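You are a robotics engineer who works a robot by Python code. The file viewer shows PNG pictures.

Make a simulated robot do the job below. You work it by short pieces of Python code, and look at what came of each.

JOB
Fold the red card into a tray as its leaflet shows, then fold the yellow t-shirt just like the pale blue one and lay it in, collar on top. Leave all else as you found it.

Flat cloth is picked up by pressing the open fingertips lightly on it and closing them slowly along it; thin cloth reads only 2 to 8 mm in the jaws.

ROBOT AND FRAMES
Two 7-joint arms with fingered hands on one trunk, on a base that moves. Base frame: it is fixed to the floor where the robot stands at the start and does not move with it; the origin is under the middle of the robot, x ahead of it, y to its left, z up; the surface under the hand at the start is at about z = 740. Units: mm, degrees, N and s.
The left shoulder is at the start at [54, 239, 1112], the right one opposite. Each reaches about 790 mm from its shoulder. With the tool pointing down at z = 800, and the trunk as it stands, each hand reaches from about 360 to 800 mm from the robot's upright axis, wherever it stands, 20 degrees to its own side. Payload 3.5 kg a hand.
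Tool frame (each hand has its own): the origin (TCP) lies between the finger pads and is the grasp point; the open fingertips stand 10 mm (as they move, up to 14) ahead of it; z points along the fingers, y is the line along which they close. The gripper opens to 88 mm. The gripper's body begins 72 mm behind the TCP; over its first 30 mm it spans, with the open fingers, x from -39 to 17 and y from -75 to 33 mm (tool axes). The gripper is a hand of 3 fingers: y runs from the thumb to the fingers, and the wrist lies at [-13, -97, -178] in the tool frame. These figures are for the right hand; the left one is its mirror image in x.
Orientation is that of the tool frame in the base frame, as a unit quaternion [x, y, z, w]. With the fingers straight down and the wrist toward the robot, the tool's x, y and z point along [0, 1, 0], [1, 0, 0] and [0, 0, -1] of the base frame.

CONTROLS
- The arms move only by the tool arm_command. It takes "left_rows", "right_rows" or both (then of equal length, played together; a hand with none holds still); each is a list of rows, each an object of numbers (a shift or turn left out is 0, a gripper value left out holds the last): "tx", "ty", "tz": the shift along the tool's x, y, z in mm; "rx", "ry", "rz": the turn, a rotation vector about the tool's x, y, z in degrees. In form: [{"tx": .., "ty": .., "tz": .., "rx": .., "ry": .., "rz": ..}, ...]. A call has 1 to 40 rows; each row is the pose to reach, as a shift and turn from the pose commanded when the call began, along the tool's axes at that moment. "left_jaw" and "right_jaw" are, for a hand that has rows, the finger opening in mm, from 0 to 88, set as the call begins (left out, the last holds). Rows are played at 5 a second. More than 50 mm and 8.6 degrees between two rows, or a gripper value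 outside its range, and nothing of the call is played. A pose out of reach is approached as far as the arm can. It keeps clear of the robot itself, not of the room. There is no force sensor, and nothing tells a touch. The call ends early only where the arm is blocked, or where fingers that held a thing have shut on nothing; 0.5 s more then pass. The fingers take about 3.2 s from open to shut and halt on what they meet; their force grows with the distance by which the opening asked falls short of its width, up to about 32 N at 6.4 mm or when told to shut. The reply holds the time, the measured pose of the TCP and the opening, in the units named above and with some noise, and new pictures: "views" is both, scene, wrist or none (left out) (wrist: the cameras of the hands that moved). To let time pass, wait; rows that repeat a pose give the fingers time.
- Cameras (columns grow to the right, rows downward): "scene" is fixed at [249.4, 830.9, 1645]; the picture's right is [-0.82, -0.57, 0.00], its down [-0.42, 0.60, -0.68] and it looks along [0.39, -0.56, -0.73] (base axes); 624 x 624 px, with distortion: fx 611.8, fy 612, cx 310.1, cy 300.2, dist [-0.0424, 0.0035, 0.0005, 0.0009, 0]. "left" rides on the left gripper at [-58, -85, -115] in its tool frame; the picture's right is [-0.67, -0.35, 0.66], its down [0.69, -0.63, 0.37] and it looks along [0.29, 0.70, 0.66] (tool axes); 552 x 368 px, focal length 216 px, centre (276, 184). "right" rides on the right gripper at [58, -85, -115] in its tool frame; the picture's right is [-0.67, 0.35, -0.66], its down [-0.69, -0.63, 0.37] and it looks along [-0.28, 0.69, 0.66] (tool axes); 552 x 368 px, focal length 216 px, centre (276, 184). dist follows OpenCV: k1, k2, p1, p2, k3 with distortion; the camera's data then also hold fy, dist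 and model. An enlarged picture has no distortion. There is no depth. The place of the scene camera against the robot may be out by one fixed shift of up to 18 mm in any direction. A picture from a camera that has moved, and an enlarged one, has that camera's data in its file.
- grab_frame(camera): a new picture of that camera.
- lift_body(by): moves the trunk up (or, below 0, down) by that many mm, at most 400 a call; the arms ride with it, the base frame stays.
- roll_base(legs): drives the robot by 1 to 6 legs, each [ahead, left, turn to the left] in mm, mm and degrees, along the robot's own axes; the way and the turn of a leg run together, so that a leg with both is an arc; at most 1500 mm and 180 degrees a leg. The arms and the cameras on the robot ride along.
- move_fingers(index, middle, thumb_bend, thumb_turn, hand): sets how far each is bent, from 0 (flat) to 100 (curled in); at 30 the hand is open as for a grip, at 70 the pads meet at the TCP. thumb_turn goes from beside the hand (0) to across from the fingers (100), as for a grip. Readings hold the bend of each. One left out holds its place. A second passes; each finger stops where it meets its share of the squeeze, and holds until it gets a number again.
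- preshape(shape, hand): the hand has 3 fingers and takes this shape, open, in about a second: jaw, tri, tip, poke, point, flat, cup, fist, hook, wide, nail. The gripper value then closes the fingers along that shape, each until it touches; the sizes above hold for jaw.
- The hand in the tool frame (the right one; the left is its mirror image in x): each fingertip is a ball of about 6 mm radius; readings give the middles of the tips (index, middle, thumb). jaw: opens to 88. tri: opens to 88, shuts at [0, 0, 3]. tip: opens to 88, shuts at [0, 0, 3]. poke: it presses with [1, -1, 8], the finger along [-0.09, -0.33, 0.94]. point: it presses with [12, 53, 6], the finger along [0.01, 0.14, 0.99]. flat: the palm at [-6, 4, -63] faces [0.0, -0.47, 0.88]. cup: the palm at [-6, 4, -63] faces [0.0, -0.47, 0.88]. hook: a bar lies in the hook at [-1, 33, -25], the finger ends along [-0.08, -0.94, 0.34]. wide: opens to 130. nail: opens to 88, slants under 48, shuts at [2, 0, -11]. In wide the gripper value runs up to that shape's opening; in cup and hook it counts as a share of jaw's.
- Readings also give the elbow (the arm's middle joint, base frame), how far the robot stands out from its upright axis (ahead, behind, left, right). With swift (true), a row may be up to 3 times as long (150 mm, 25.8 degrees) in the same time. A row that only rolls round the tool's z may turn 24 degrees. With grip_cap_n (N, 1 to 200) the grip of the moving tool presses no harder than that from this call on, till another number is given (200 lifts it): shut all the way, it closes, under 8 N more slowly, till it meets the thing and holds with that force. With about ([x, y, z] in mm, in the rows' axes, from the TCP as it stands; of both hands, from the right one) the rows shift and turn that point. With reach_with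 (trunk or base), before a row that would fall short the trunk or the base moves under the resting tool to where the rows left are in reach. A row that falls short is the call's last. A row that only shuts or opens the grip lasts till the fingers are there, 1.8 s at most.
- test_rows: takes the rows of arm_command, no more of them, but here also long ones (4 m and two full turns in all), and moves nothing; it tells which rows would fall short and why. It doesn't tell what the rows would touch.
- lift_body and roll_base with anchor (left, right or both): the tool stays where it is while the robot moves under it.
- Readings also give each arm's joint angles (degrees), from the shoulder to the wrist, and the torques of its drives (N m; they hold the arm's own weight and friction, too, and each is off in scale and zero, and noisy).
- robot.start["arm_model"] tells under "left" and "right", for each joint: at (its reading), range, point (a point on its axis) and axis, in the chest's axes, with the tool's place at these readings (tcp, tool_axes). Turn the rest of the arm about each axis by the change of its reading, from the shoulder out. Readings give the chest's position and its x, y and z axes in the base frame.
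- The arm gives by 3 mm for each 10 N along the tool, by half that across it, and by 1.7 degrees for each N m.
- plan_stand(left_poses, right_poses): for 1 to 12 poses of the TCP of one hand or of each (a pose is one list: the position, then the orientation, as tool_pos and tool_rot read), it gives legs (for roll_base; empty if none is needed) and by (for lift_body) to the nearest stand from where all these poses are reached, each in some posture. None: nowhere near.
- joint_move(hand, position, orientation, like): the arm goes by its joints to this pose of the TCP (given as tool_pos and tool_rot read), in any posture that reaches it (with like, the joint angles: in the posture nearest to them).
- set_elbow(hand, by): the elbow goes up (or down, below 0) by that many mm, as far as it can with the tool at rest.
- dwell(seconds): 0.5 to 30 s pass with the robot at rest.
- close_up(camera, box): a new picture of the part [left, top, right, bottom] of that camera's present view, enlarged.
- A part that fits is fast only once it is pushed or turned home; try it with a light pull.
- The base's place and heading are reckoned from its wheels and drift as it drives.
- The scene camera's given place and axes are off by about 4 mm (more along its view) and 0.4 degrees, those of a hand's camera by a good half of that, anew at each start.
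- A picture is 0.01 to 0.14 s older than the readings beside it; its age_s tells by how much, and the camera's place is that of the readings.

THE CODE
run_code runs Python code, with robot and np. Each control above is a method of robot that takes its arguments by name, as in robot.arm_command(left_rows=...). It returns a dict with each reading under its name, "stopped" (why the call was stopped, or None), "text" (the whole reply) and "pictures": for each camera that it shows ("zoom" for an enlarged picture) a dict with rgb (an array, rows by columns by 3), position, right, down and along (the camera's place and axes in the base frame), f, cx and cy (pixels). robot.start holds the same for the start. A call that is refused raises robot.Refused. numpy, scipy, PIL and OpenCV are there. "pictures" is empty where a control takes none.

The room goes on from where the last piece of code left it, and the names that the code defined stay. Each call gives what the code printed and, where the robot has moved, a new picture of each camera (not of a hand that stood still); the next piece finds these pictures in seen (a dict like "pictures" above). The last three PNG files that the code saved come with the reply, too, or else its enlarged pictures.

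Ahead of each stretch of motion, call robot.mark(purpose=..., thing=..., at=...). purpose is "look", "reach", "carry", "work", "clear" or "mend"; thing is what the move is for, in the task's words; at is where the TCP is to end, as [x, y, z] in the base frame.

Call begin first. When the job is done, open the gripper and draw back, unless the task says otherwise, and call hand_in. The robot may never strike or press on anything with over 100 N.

Request:
begin()

```text
The code runs in /workdir/runs/start0.
t: 0.0
left_tool_pos: [331.1, 452.5, 868.7]
left_tool_rot: [0.707, 0.707, -0.001, 0.0]
left_gripper_width: 87.6
left_shape: jaw
left_bend: [30.0, 30.0, 30.0, 97.0]
left_fingertips: [[-4.5, 48.7, 2.8], [9.0, 49.8, 3.5], [0.4, -50.1, 0.5]]
left_joint angles: [-33.2, 63.4, 37.3, 131.7, 83.2, -70.3, 36.8]
left_joint torques: [-1.85, 6.76, 4.68, 1.72, 0.03, 0.34, 0.07]
left_elbow: [-51.0, 511.0, 1029.0]
right_tool_pos: [465.0, 51.7, 935.7]
right_tool_rot: [0.708, 0.706, -0.001, 0.001]
right_gripper_width: 87.6
right_shape: jaw
right_bend: [30.0, 30.0, 30.0, 97.0]
right_fingertips: [[5.6, 48.5, 0.9], [-9.6, 50.0, 3.2], [0.2, -49.4, 0.6]]
right_joint angles: [122.8, 29.3, -100.7, 108.9, -135.9, 84.2, -91.4]
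right_joint torques: [12.2, 4.24, 4.66, -2.17, -0.29, 0.07, 0.02]
right_elbow: [366.0, -219.0, 1246.0]
trunk travel left (down, up): [-192.0, 262.0]
robot x, y, heading: [-1.3, -1.8, -0.1]
stands out: [530.0, 230.0, 580.0, 300.0]
chest position: [27.3, 2.0, 1113.4]
chest axes: [[0.983, -0.0003, -0.1835], [0.0, 1.0, -0.0018], [0.1835, 0.0018, 0.983]]
at 0 s; pictures: scene, right, left
```

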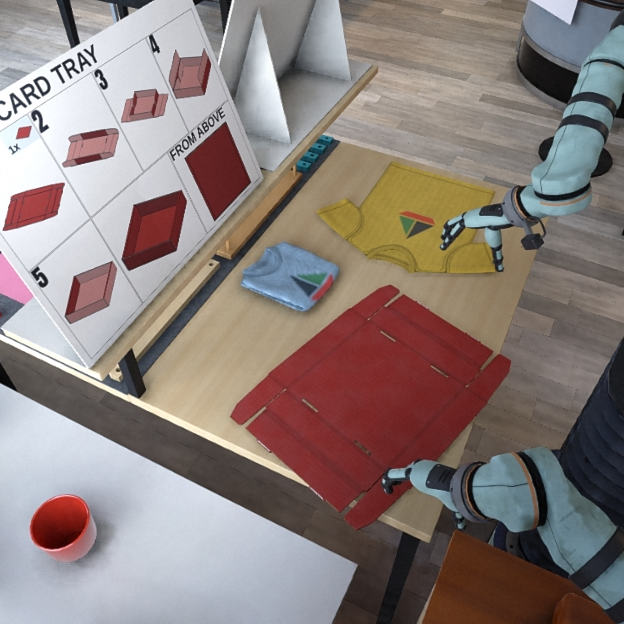

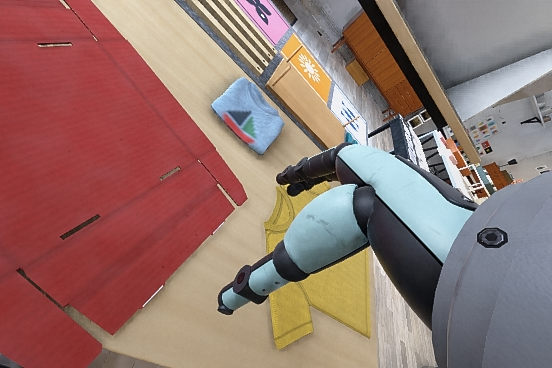

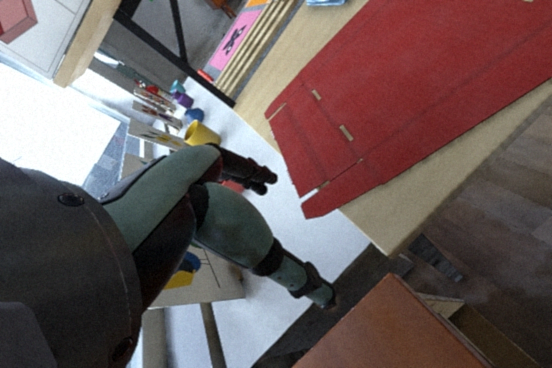

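```python
import numpy as np, cv2
from PIL import Image
print(robot.start.keys())
print(robot.start['arm_model'])
for k,v in robot.start['pictures'].items():
    print(k,{a:(b if a!='rgb' else b.shape) for a,b in v.items()})
def cu(cam,box,name):
    r=robot.close_up(camera=cam,box=box)
    p=r['pictures']['zoom']
    Image.fromarray(p['rgb']).save(name)
    return p
z1=cu('scene',[0,0,270,380],'leaf.png')
print({a:(b if a!='rgb' else b.shape) for a,b in z1.items()})
z2=cu('scene',[220,270,520,540],'card.png')
z3=cu('scene',[230,130,530,330],'shirts.png')
```

```text
dict_keys(['stopped', 'text', 't', 'left_tool_pos', 'left_tool_rot', 'left_gripper_width', 'left_shape', 'left_bend', 'left_fingertips', 'left_joint angles', 'left_joint torques', 'left_elbow', 'right_tool_pos', 'right_tool_rot', 'right_gripper_width', 'right_shape', 'right_bend', 'right_fingertips', 'right_joint angles', 'right_joint torques', 'right_elbow', 'trunk travel left (down, up)', 'robot x, y, heading', 'stands out', 'chest position', 'chest axes', 'pictures', 'arm_model'])
{'left': {'at': [-33.2, 63.43, 37.28, 131.71, 83.22, -70.31, 36.82], 'range': [[-66.0, 170.0], [-23.0, 147.0], [-147.0, 147.0], [2.0, 144.0], [-164.0, 164.0], [-164.0, 164.0], [-172.0, 172.0]], 'point': [[37.1, 171.0, 1.1], [26.2, 237.4, 4.3], [-8.0, 315.3, -26.3], [-61.5, 509.0, -96.0], [32.5, 512.0, -77.4], [212.8, 461.7, -24.8], [253.5, 461.8, -61.9]], 'axis': [[0.001, -0.9548, -0.2972], [0.838, 0.163, -0.5208], [0.3781, -0.8615, 0.3388], [0.1945, -0.2839, -0.9389], [-0.9273, 0.2589, -0.2704], [-0.719, -0.6934, -0.0482], [-0.7391, -0.0018, 0.6736]], 'slides': [False, False, False, False, False, False, False], 'tcp': [340.9, 449.4, -181.7], 'tool_axes': [[-0.0003, 1.0, 0.0022], [0.9828, -0.0001, 0.1849], [0.1849, 0.0023, -0.9828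]]}, 'right': {'at': [122.79, 29.35, -100.65, 108.95, -135.91, 84.2, -91.35], 'range': [[-66.0, 170.0], [-23.0, 147.0], [-147.0, 147.0], [2.0, 144.0], [-164.0, 164.0], [-164.0, 164.0], [-172.0, 172.0]], 'point': [[37.3, -175.0, 0.5], [53.9, -233.4, 29.8], [128.1, -237.5, 81.3], [309.0, -220.9, 192.1], [333.3, -133.9, 159.7], [332.0, 35.4, 64.4], [372.7, 35.5, 27.3]], 'axis': [[-0.0004, -0.9559, 0.2938], [0.5435, -0.2468, -0.8023], [0.8205, -0.0455, 0.5698], [-0.5014, 0.4215, 0.7556], [-0.0067, 0.8714, -0.4906], [-0.2128, 0.0224, -0.9768], [0.7395, 0.0008, -0.6731]], 'slides': [False, False, False, False, False, False, False], 'tcp': [460.2, 48.3, -92.4], 'tool_axes': [[0.0007, 1.0, 0.0019], [0.9826, -0.001, 0.1855], [0.1855, 0.0018, -0.9826]]}}
scene {'position': array([ 249.4,  830.9, 1645. ]), 'right': array([-0.8206, -0.5715,  0.    ]), 'down': array([-0.4173,  0.5992, -0.6833]), 'along': array([ 0.3905, -0.5607, -0.7302]), 'f': 611.8, 'cx': 310.1, 'cy': 300.2, 'fy': 612.0, 'dist': array([-0.0424,  0.0035,  0.0005,  0.0009,  0.    ]), 'model': 'radial', 'age_s': 0.085, 'rgb': (624, 624, 3)}
right {'position': array([ 378.9,  110. , 1050.3]), 'right': array([ 0.3493, -0.669 ,  0.6561]), 'down': array([-0.6301, -0.686 , -0.364 ]), 'along': array([ 0.6936, -0.2863, -0.6611]), 'f': 216.2, 'cx': 276.0, 'cy': 184.0, 'age_s': 0.023, 'rgb': (368, 552, 3)}
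left {'position': array([246.7, 395.3, 982.9]), 'right': array([-0.3493, -0.6708, -0.6542]), 'down': array([-0.6306,  0.6847, -0.3654]), 'along': array([ 0.693 ,  0.2849, -0.6622]), 'f': 216.2, 'cx': 276.0, 'cy': 184.0, 'age_s': 0.042, 'rgb': (368, 552, 3)}
{'position': array([ 249.4,  830.9, 1645. ]), 'right': array([-0.8206, -0.5715,  0.    ]), 'down': array([-0.4173,  0.5992, -0.6833]), 'along': array([ 0.3905, -0.5607, -0.7302]), 'f': 984.2, 'cx': 538.8, 'cy': 494.1, 'age_s': 0.085, 'rgb': (624, 624, 3)}
at 0 s; pictures: leaf.png, card.png, shirts.png
```

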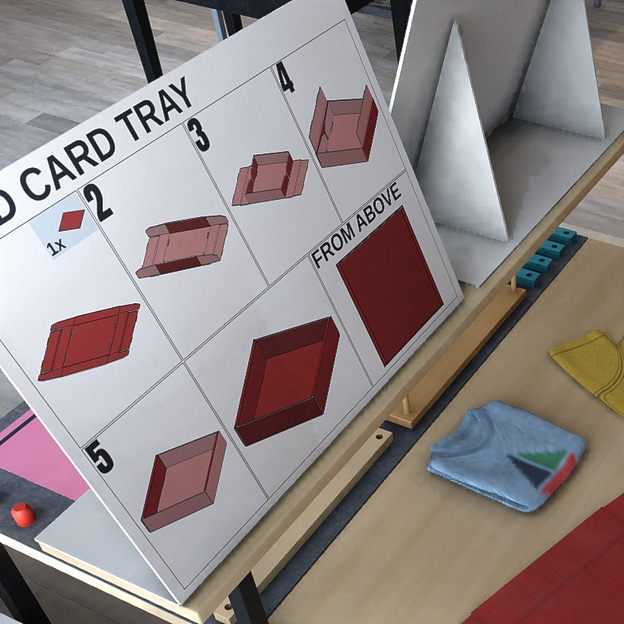

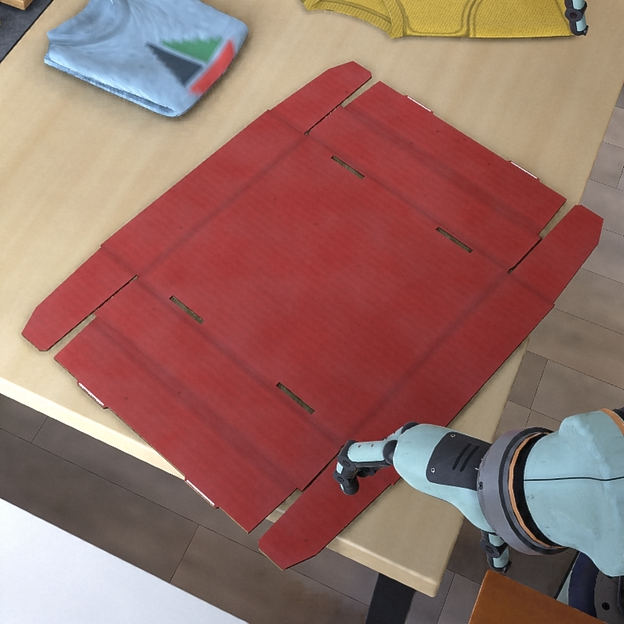

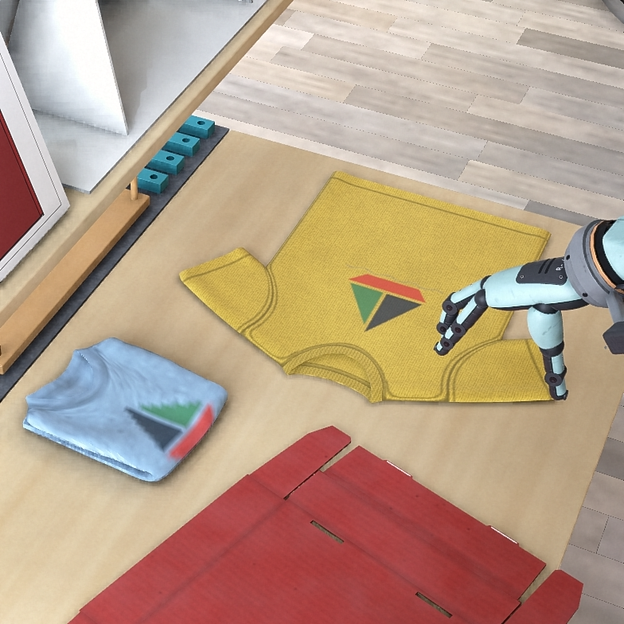

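```python
z=cu('scene',[0,120,130,250],'l1.png')
z=cu('scene',[110,40,220,150],'l2.png')
z=cu('scene',[55,185,205,335],'l3.png')
```

```text
at 0 s; pictures: l1.png, l2.png, l3.png
```

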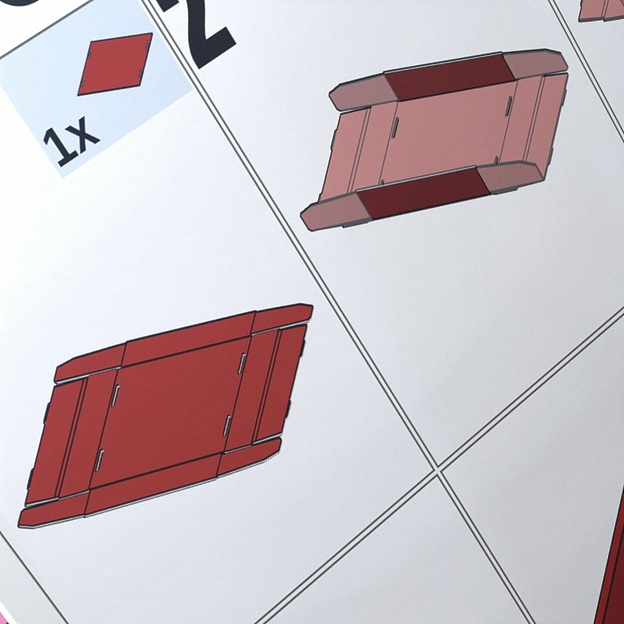

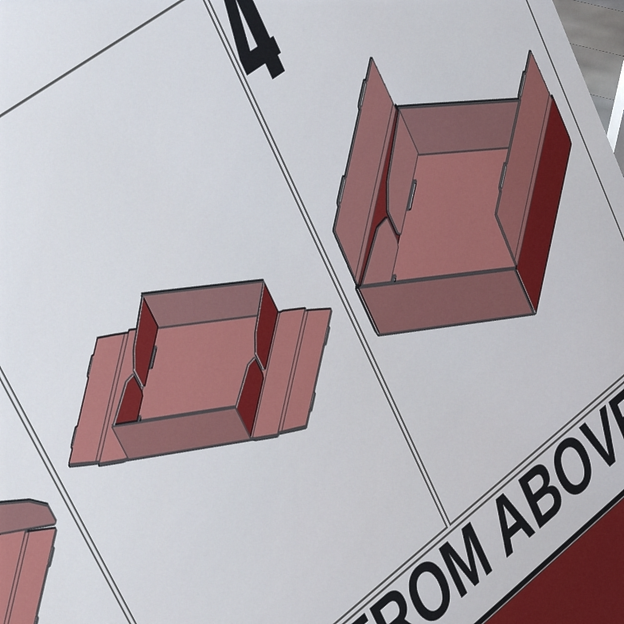

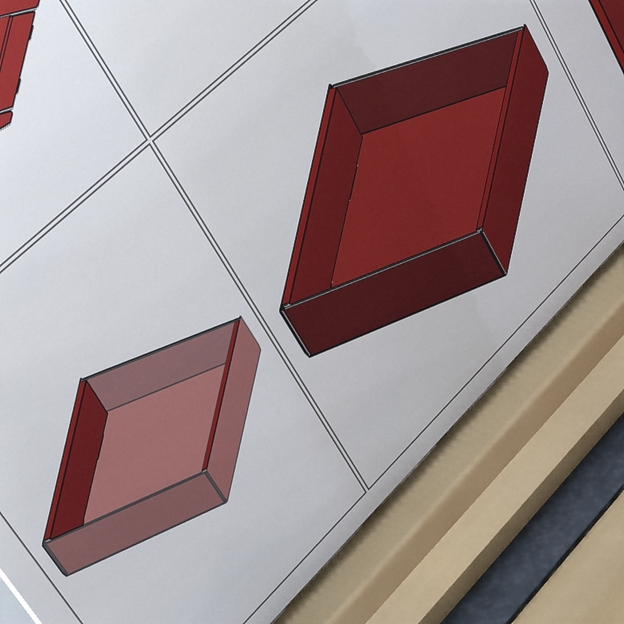

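```python
from scipy.spatial.transform import Rotation as Rot
def proj(p,P):
    P=np.asarray(P,float); d=P-p['position']
    x=d@p['right']; y=d@p['down']; z=d@p['along']
    x=x/z; y=y/z
    if 'dist' in p and p['dist'] is not None:
        k1,k2,p1,p2,k3=p['dist']; r2=x*x+y*y
        s=1+k1*r2+k2*r2*r2+k3*r2**3
        x,y=x*s+2*p1*x*y+p2*(r2+2*x*x), y*s+p1*(r2+2*y*y)+2*p2*x*y
    u=p['f']*x+p['cx']; v=p.get('fy',p['f'])*y+p['cy']
    u=np.where(z>0,u,-1e4); v=np.where(z>0,v,-1e4)
    return np.stack([u,v],-1)
def ray(p,uv):
    x=(uv[0]-p['cx'])/p['f']; y=(uv[1]-p['cy'])/p.get('fy',p['f'])
    if 'dist' in p and p['dist'] is not None:
        q=cv2.undistortPoints(np.array([[[x,y]]],float),np.eye(3),np.array(p['dist'],float))[0,0]; x,y=q
    d=p['along']+x*p['right']+y*p['down']; return d/np.linalg.norm(d)
def hit(p,uv,z):
    d=ray(p,uv); return p['position']+d*(z-p['position'][2])/d[2]
def tri(obs):
    A=np.zeros((3,3)); b=np.zeros(3)
    for p,uv in obs:
        d=ray(p,uv); M=np.eye(3)-np.outer(d,d); A+=M; b+=M@p['position']
    X=np.linalg.solve(A,b)
    return X,[float(np.linalg.norm(np.cross(X-p['position'],ray(p,uv)))) for p,uv in obs]
def topview(p,x0,x1,y0,y1,z,s=1.0,name=None,grid=50):
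    # up = +x, left = +y
    xs=np.arange(x1,x0,-1/s); ys=np.arange(y1,y0,-1/s)
    X,Y=np.meshgrid(xs,ys,indexing='ij')
    uv=proj(p,np.stack([X,Y,np.full_like(X,z)],-1)).astype(np.float32)
    im=cv2.remap(p['rgb'],uv[...,0],uv[...,1],cv2.INTER_CUBIC)
    im=np.ascontiguousarray(im)
    if grid:
        ov=im.copy()
        for x in range(int(np.ceil(x0/grid))*grid,int(x1),grid):
            r=int(round((x1-x)*s)); cv2.line(ov,(0,r),(im.shape[1],r),(0,255,255),1); 
        for y in range(int(np.ceil(y0/grid))*grid,int(y1),grid):
            c=int(round((y1-y)*s)); cv2.line(ov,(c,0),(c,im.shape[0]),(0,255,255),1)
        im=cv2.addWeighted(im,0.75,ov,0.25,0)
        for x in range(int(np.ceil(x0/grid))*grid,int(x1),grid):
            r=int(round((x1-x)*s)); cv2.putText(im,str(x),(2,r-2),0,0.4,(255,255,255),1)
        for y in range(int(np.ceil(y0/grid))*grid,int(y1),grid):
            c=int(round((y1-y)*s)); cv2.putText(im,str(y),(c+2,12),0,0.4,(255,255,255),1)
    if name: Image.fromarray(im).save(name)
    return im
S0=robot.start['pictures']
topview(S0['scene'],200,1000,-500,700,740,0.9,'top.png')
topview(S0['right'],200,1000,-500,700,740,0.9,'topr.png')
topview(S0['left'],200,1000,-500,700,740,0.9,'topl.png')
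```

```text
at 0 s; pictures: top.png, topr.png, topl.png
```

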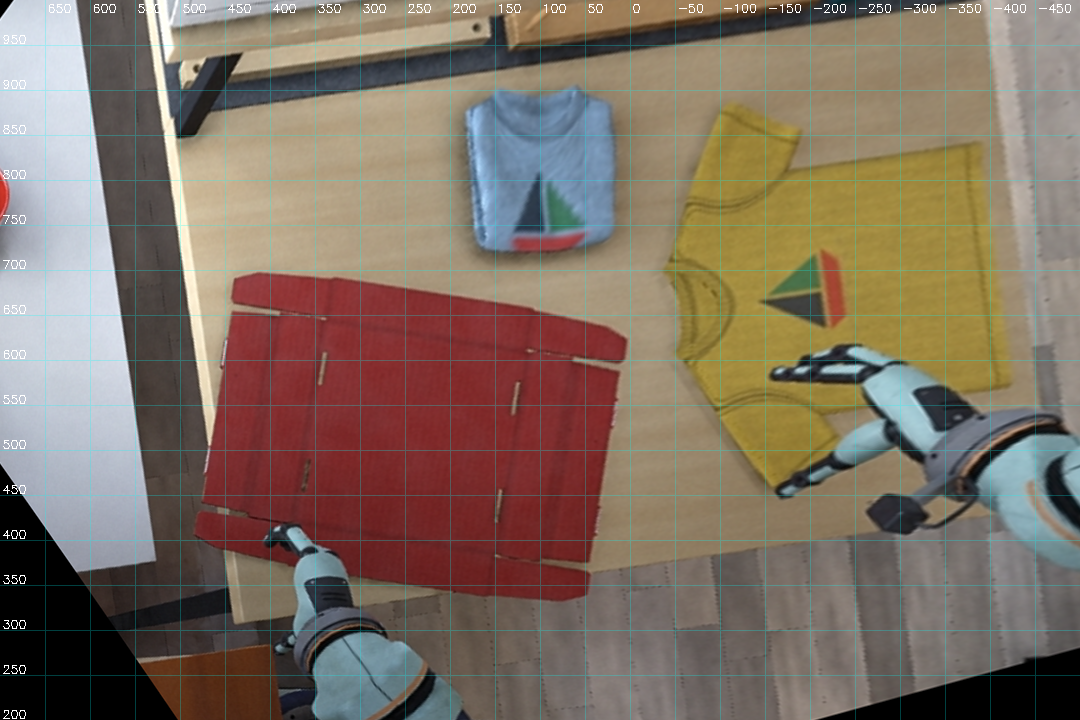

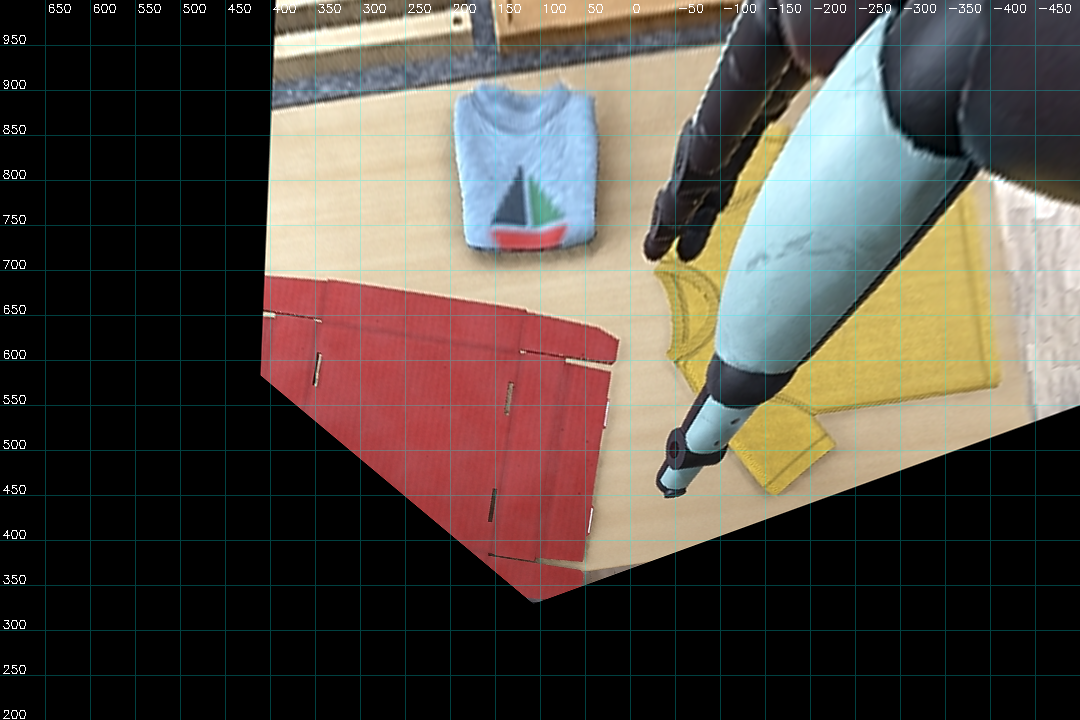

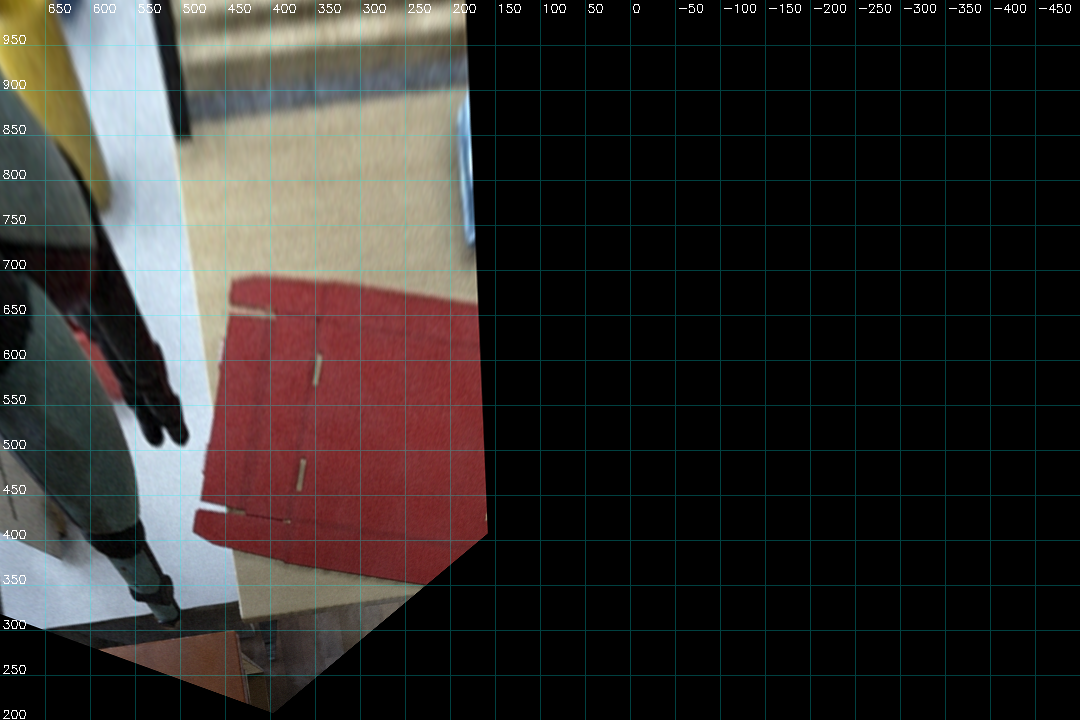

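```python
def zoom(cam,box):
    return robot.close_up(camera=cam,box=[int(b) for b in box])['pictures']['zoom']
SOFF=np.zeros(3)
def fixp(p,cam):
    q=dict(p)
    if cam=='scene': q['position']=p['position']+SOFF
    return q
def mosaic(cam,x0,x1,y0,y1,z,s=2.0,name=None,grid=50,tile=125):
    base=fixp(robot.grab_frame(camera=cam)['pictures'][cam],cam)
    H,W=base['rgb'].shape[:2]
    xs=np.arange(x1,x0,-1/s); ys=np.arange(y1,y0,-1/s)
    X,Y=np.meshgrid(xs,ys,indexing='ij'); P=np.stack([X,Y,np.full_like(X,z)],-1)
    uv=proj(base,P)
    ok=(uv[...,0]>=0)&(uv[...,0]<W)&(uv[...,1]>=0)&(uv[...,1]<H)
    out=np.zeros(X.shape+(3,),np.uint8); done=~ok
    tw=tile; th=int(tile*H/W)
    u0,u1=uv[...,0][ok].min(),uv[...,0][ok].max(); v0,v1=uv[...,1][ok].min(),uv[...,1][ok].max()
    n=0
    for a in np.arange(u0-4,u1,tw-12):
        for b in np.arange(v0-4,v1,th-12):
            a2=int(min(max(a,0),W-tw)); b2=int(min(max(b,0),H-th))
            m=(~done)&(uv[...,0]>=a2)&(uv[...,0]<a2+tw)&(uv[...,1]>=b2)&(uv[...,1]<b2+th)
            if not m.any(): continue
            p=fixp(zoom(cam,[a2,b2,a2+tw,b2+th]),cam); n+=1
            q=proj(p,P).astype(np.float32); h,w=p['rgb'].shape[:2]
            m=(~done)&(q[...,0]>1)&(q[...,0]<w-2)&(q[...,1]>1)&(q[...,1]<h-2)
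            im=cv2.remap(p['rgb'],q[...,0],q[...,1],cv2.INTER_LINEAR)
            out[m]=im[m]; done|=m
    im=out
    if grid:
        ov=im.copy()
        for x in range(int(np.ceil(x0/grid))*grid,int(x1),grid):
            r=int(round((x1-x)*s)); cv2.line(ov,(0,r),(im.shape[1],r),(0,255,255),1); 
        for y in range(int(np.ceil(y0/grid))*grid,int(y1),grid):
            c=int(round((y1-y)*s)); cv2.line(ov,(c,0),(c,im.shape[0]),(0,255,255),1)
        im=cv2.addWeighted(im,0.8,ov,0.2,0)
        for x in range(int(np.ceil(x0/grid))*grid,int(x1),grid):
            r=int(round((x1-x)*s)); cv2.putText(im,str(x),(2,r-2),0,0.4,(255,255,255),1)
        for y in range(int(np.ceil(y0/grid))*grid,int(y1),grid):
            c=int(round((y1-y)*s)); cv2.putText(im,str(y),(c+2,12),0,0.4,(255,255,255),1)
    if name: Image.fromarray(im).save(name)
    return im
m1=mosaic('scene',300,720,-20,520,740,2.5,'m1.png')
m2=mosaic('right',300,720,-20,520,740,2.5,'m2.png',tile=150)
m3=mosaic('left',300,720,-20,520,740,2.5,'m3.png',tile=150)
```

```text
at 0 s; pictures: m1.png, m2.png, m3.png
```

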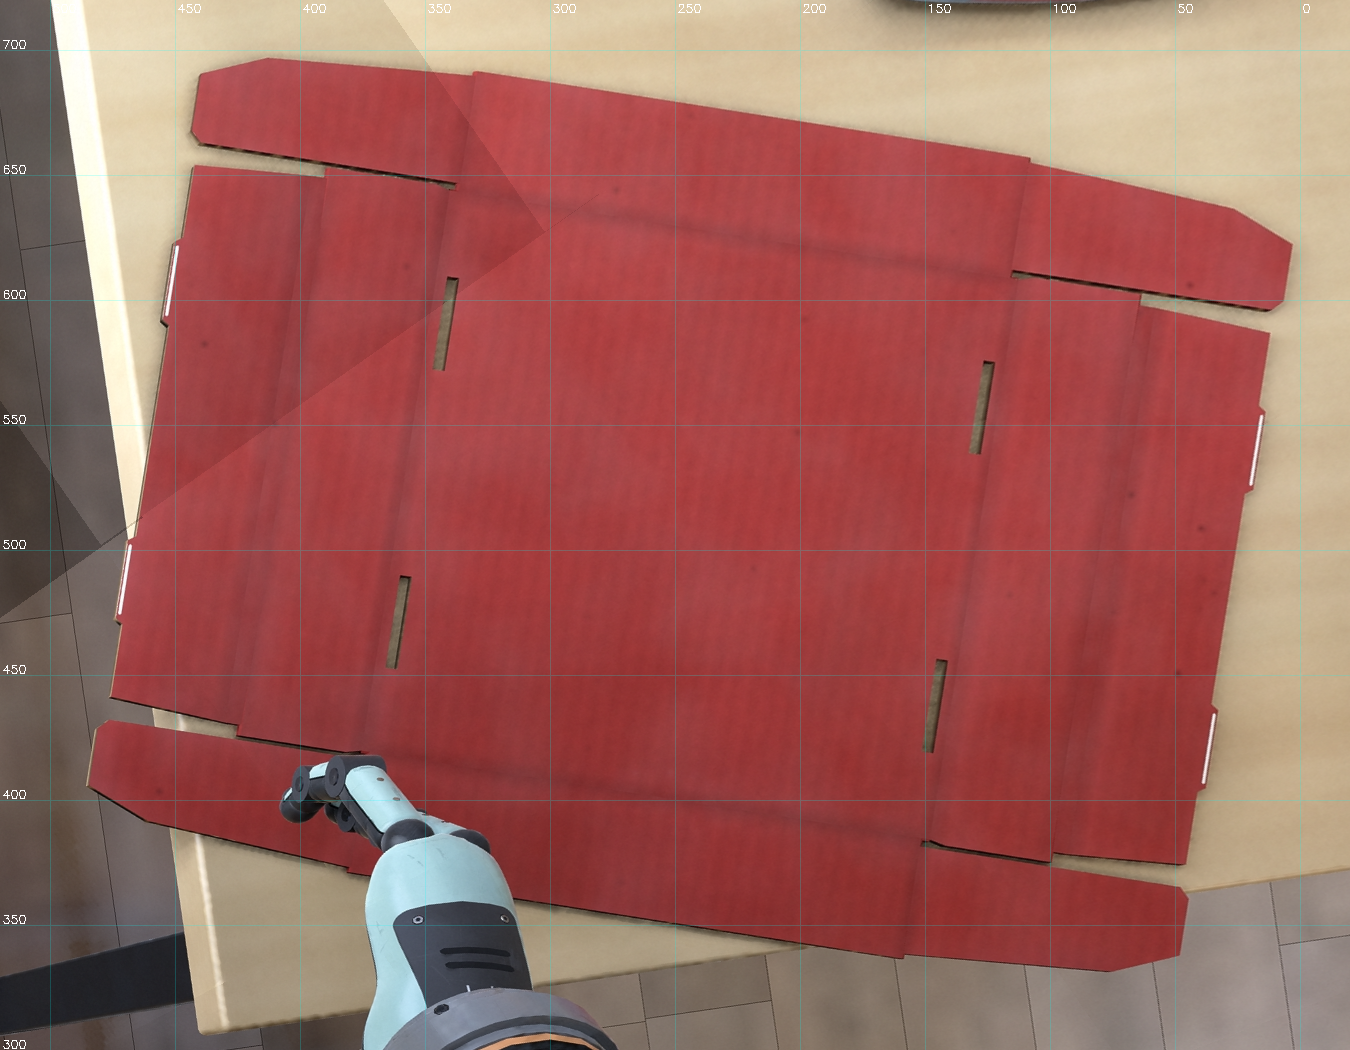

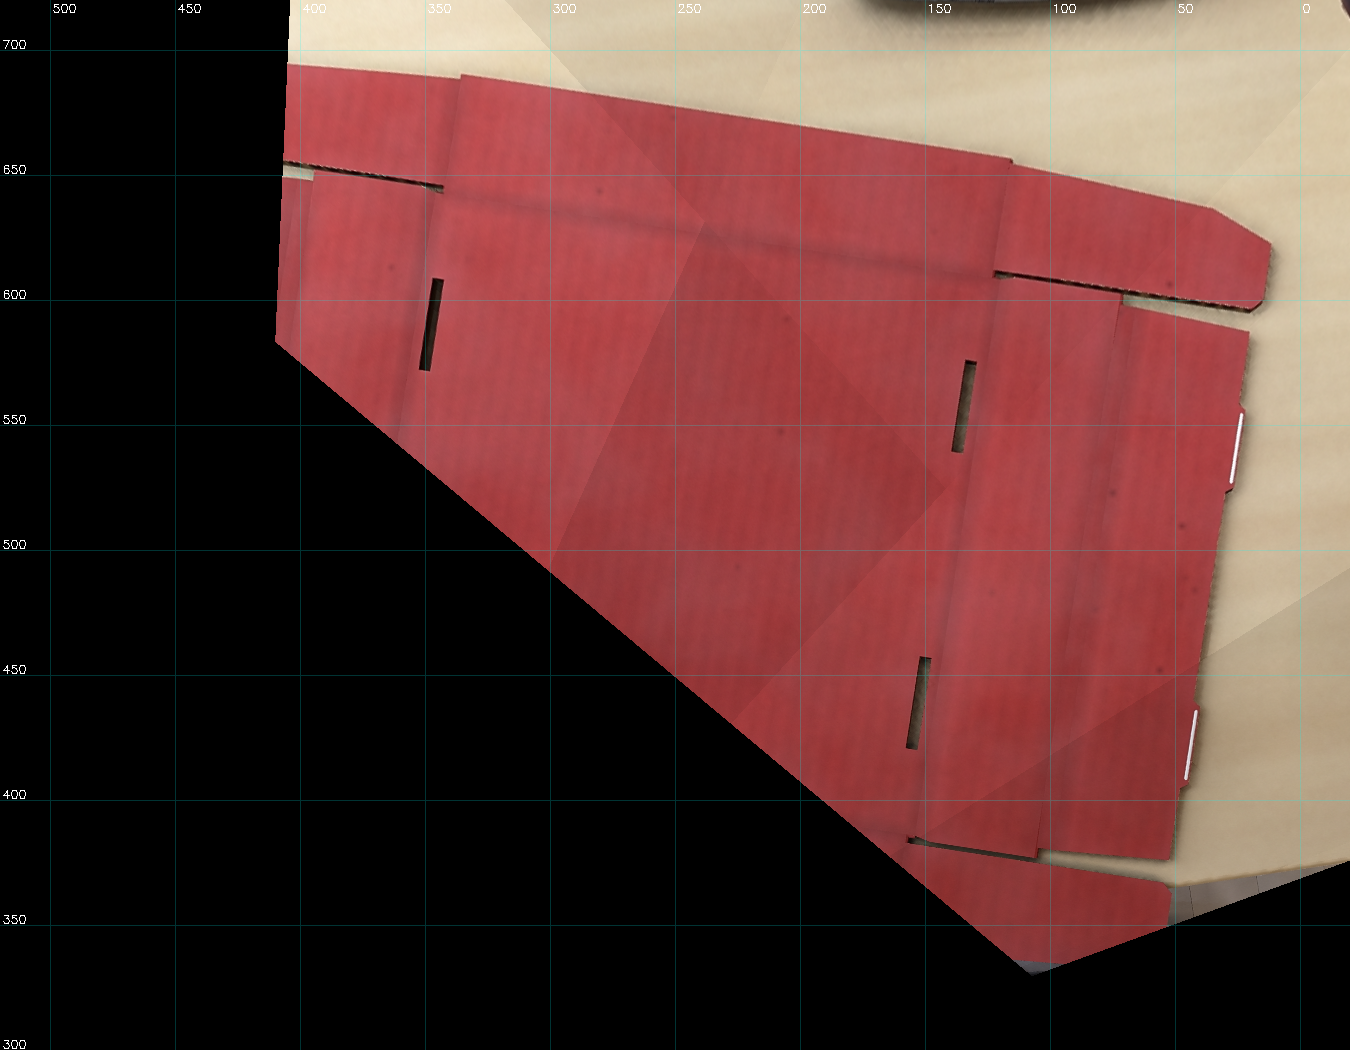

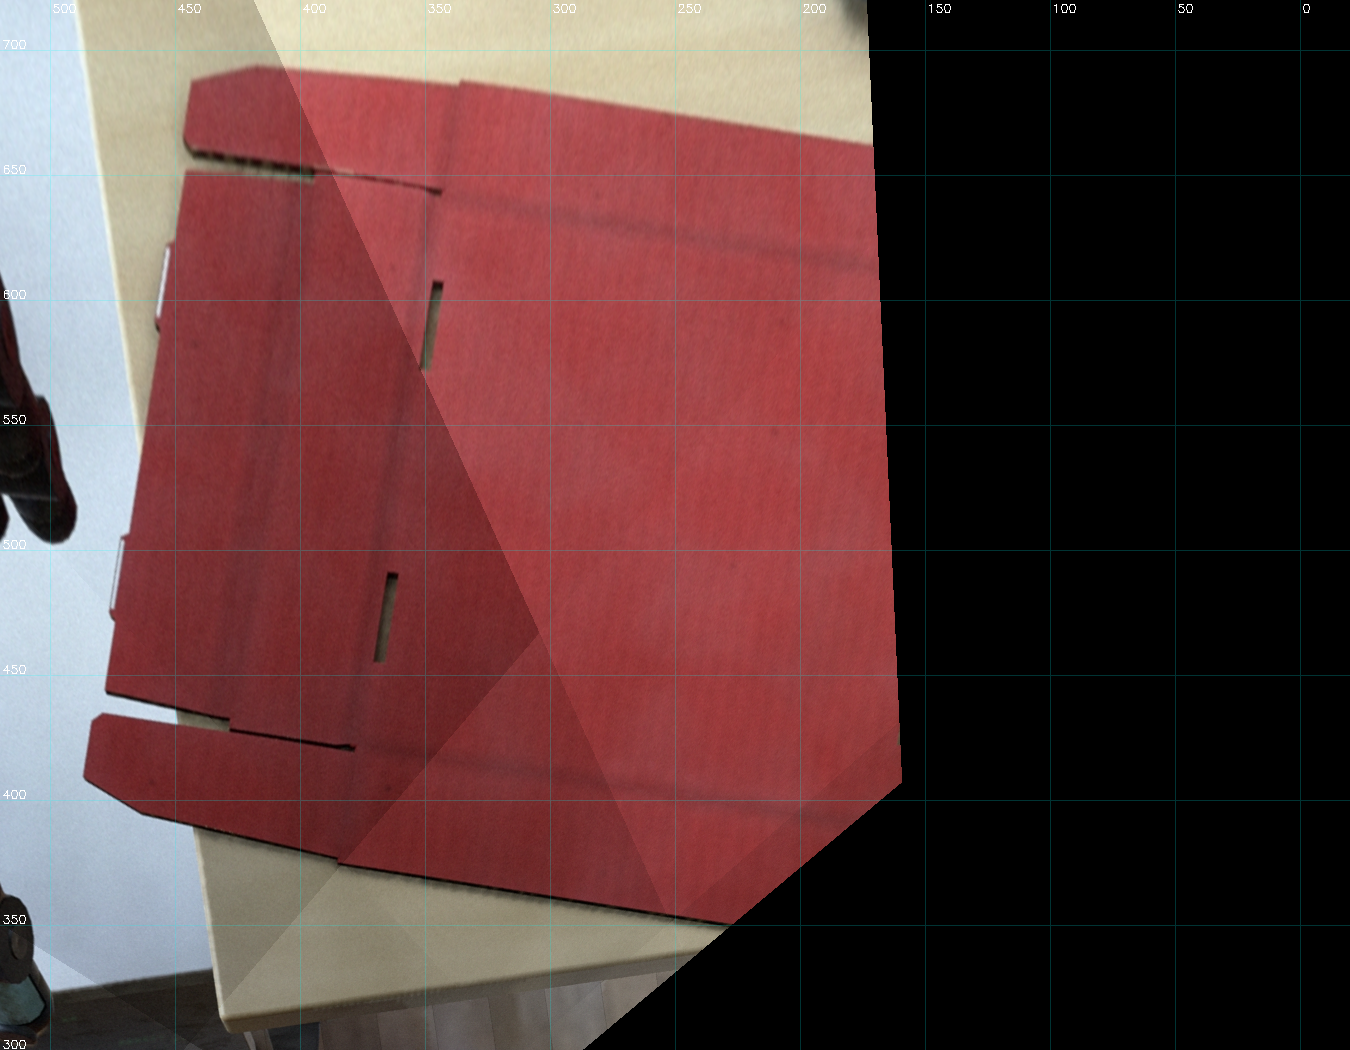

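```python
from scipy.optimize import least_squares
def m2w(c,r,z=740): return np.array([720-r/2.5,520-c/2.5,z])
obs={'scene':{'A':(473,71),'B':(1030,157),'s1':(458,278),'s2':(444,371),'s3':(411,577),'s4':(396,668),'s5':(995,362),'s6':(980,454),'s7':(947,660),'s8':(933,752),'e1':(1292,244),'i1':(1270,333),'i2':(1186,865),'i3':(195,165),'i4':(111,696),'e2':(200,74)},
'right':{'A':(461,74),'B':(1012,158),'s1':(444,280),'s2':(430,371),'s5':(977,361),'s6':(963,453),'s7':(931,658),'s8':(917,750),'e1':(1272,244),'i1':(1250,332),'i2':(1171,860)},
'left':{'A':(461,80),'s1':(443,282),'s2':(431,370),'s3':(398,573),'s4':(385,662),'i3':(186,170),'i4':(106,691),'e2':(192,80)}}
names=list(obs['scene'])
cams=['scene','right','left']
def res(v):
    z=v[0]; out=[]
    pts={n:np.array([v[19+2*i],v[20+2*i],z]) for i,n in enumerate(names)}
    for ci,c in enumerate(cams):
        dp=v[1+6*ci:4+6*ci]; dr=v[4+6*ci:7+6*ci]
        C=S0[c]['position']; R=Rot.from_rotvec(np.radians(dr))
        for n,(cc,rr) in obs[c].items():
            d=R.apply(m2w(cc,rr)-C); o=C+dp; h=o+d*(z-o[2])/d[2]
            out+=list((h-pts[n])[:2]/0.5)
        out+=list(dp/(9 if c=='scene' else 1.7))+list(dr/(0.3 if c=='scene' else 0.2))
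    return np.array(out)
v0=np.zeros(19+2*len(names)); v0[0]=740
for i,n in enumerate(names): v0[19+2*i:21+2*i]=m2w(*obs['scene'][n])[:2]
sol=least_squares(res,v0); v=sol.x
cov=np.linalg.inv(sol.jac.T@sol.jac)
np.set_printoptions(precision=2,suppress=True,linewidth=150)
print('z',v[0],np.sqrt(cov[0,0]),sol.cost); print(v[1:19].reshape(3,6))
for i,n in enumerate(names): print(n,v[19+2*i:21+2*i])
# fingertips in the scene picture
st=robot.start
for h in ['left','right']:
    R=Rot.from_quat(st[h+'_tool_rot']); 
    for t in st[h+'_fingertips']:
        P=np.array(st[h+'_tool_pos'])+R.apply(t); print(h,P,proj(S0['scene'],P))
pz1=zoom('scene',[420,190,524,294]); pz2=zoom('scene',[375,445,479,549])
for p,n in((pz1,'a.png'),(pz2,'b.png')):
    im=p['rgb'].copy()
    for h in ['left','right']:
        R=Rot.from_quat(st[h+'_tool_rot'])
        for t in st[h+'_fingertips']:
            P=np.array(st[h+'_tool_pos'])+R.apply(t); u=proj(p,P); print(n,h,u)
            cv2.circle(im,(int(u[0]),int(u[1])),int(6*p['f']/((P-p['position'])@p['along'])),(0,255,0),1)
    Image.fromarray(im).save(n)
```

```text
z 739.73540278476 2.4457254880756447 7.370407863190017
[[ 5.12 -1.26 -6.29  0.1   0.07  0.05]
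 [ 1.47 -0.03 -1.11 -0.   -0.08 -0.1 ]
 [-1.66  0.07  1.33 -0.06 -0.13 -0.  ]]
A [692.15 334.99]
B [658.31 114.72]
s1 [610.   341.66]
s2 [573.69 346.98]
s3 [491.79 360.03]
s4 [455.74 365.61]
s5 [577.11 128.63]
s6 [540.49 134.39]
s7 [458.72 147.31]
s8 [422.12 152.87]
e1 [623.79  10.92]
i1 [588.57  19.67]
i2 [377.71  52.08]
i3 [655.06 445.78]
i4 [444.25 478.38]
e2 [691.37 443.61]
left [379.8  448.   865.84] [391.81 481.78]
left [380.89 461.49 865.12] [386.11 489.17]
left [281.   452.9  868.27] [456.09 523.69]
right [513.52  57.16 934.78] [440.55 248.98]
right [514.97  41.95 932.53] [443.51 244.81]
right [415.6   52.04 935.1 ] [494.69 269.75]
a.png left [-166.37 1741.21]
a.png left [-200.28 1785.47]
a.png left [ 219.29 1995.15]
a.png right [122.69 354.94]
a.png right [140.41 330.15]
a.png right [446.27 478.1 ]
b.png left [101.49 218.54]
b.png left [ 67.83 262.49]
b.png left [484.35 470.64]
b.png right [  388.45 -1157.64]
b.png right [  406.04 -1182.25]
b.png right [  709.68 -1035.38]
at 0 s; pictures: a.png, b.png
```

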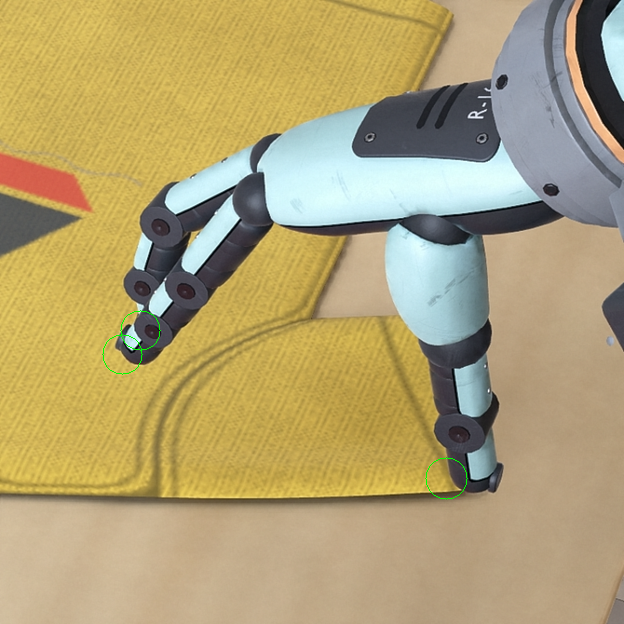

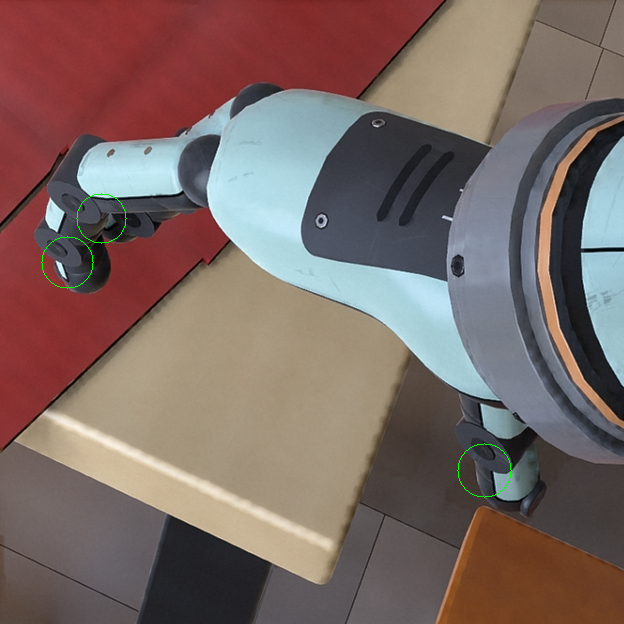

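```python
SOFF=np.array([5.1,-1.3,-6.3])
Rs=Rot.from_rotvec(np.radians(v[4:7]))
def fixp(p,cam):
    q=dict(p)
    if cam=='scene':
        q['position']=p['position']+SOFF
        for k in('right','down','along'): q[k]=Rs.apply(p[k])
    return q
m1=mosaic('scene',400,960,-480,230,740,2.0,'m1.png')
z=cu('scene',[235,215,345,325],'b1.png')
z=cu('right',[195,70,300,165],'b2.png')
```

```text
at 0 s; pictures: m1.png, b1.png, b2.png
```

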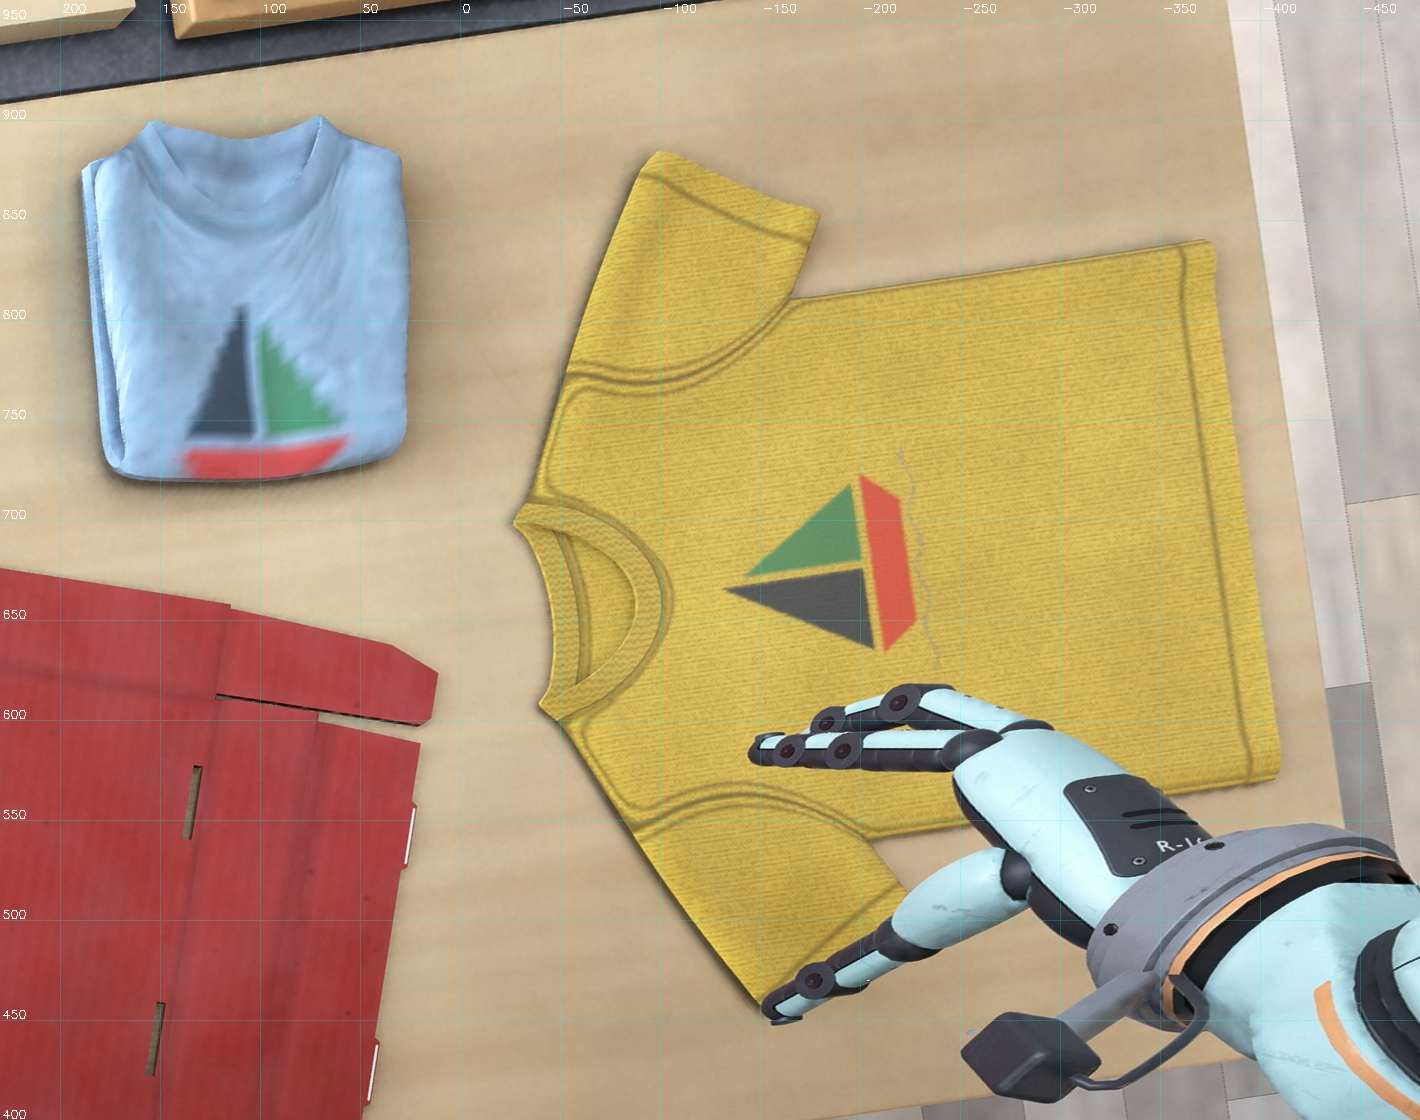

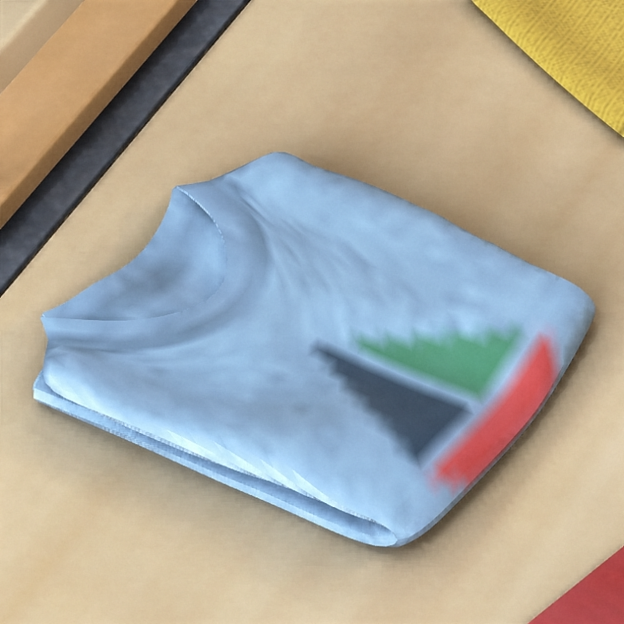

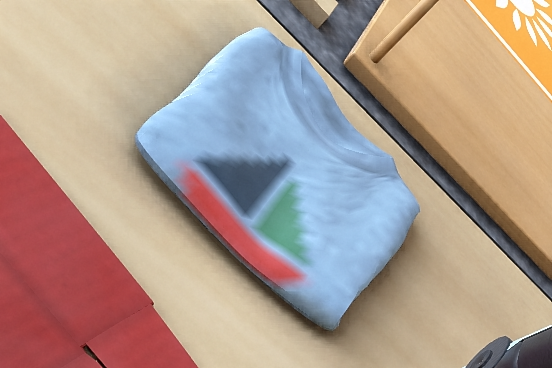

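```python
z=cu('scene',[420,420,624,624],'b1.png')
z=cu('left',[250,180,532,368],'b2.png')
z=cu('scene',[222,385,326,489],'b3.png')
```

```text
at 0 s; pictures: b1.png, b2.png, b3.png
```

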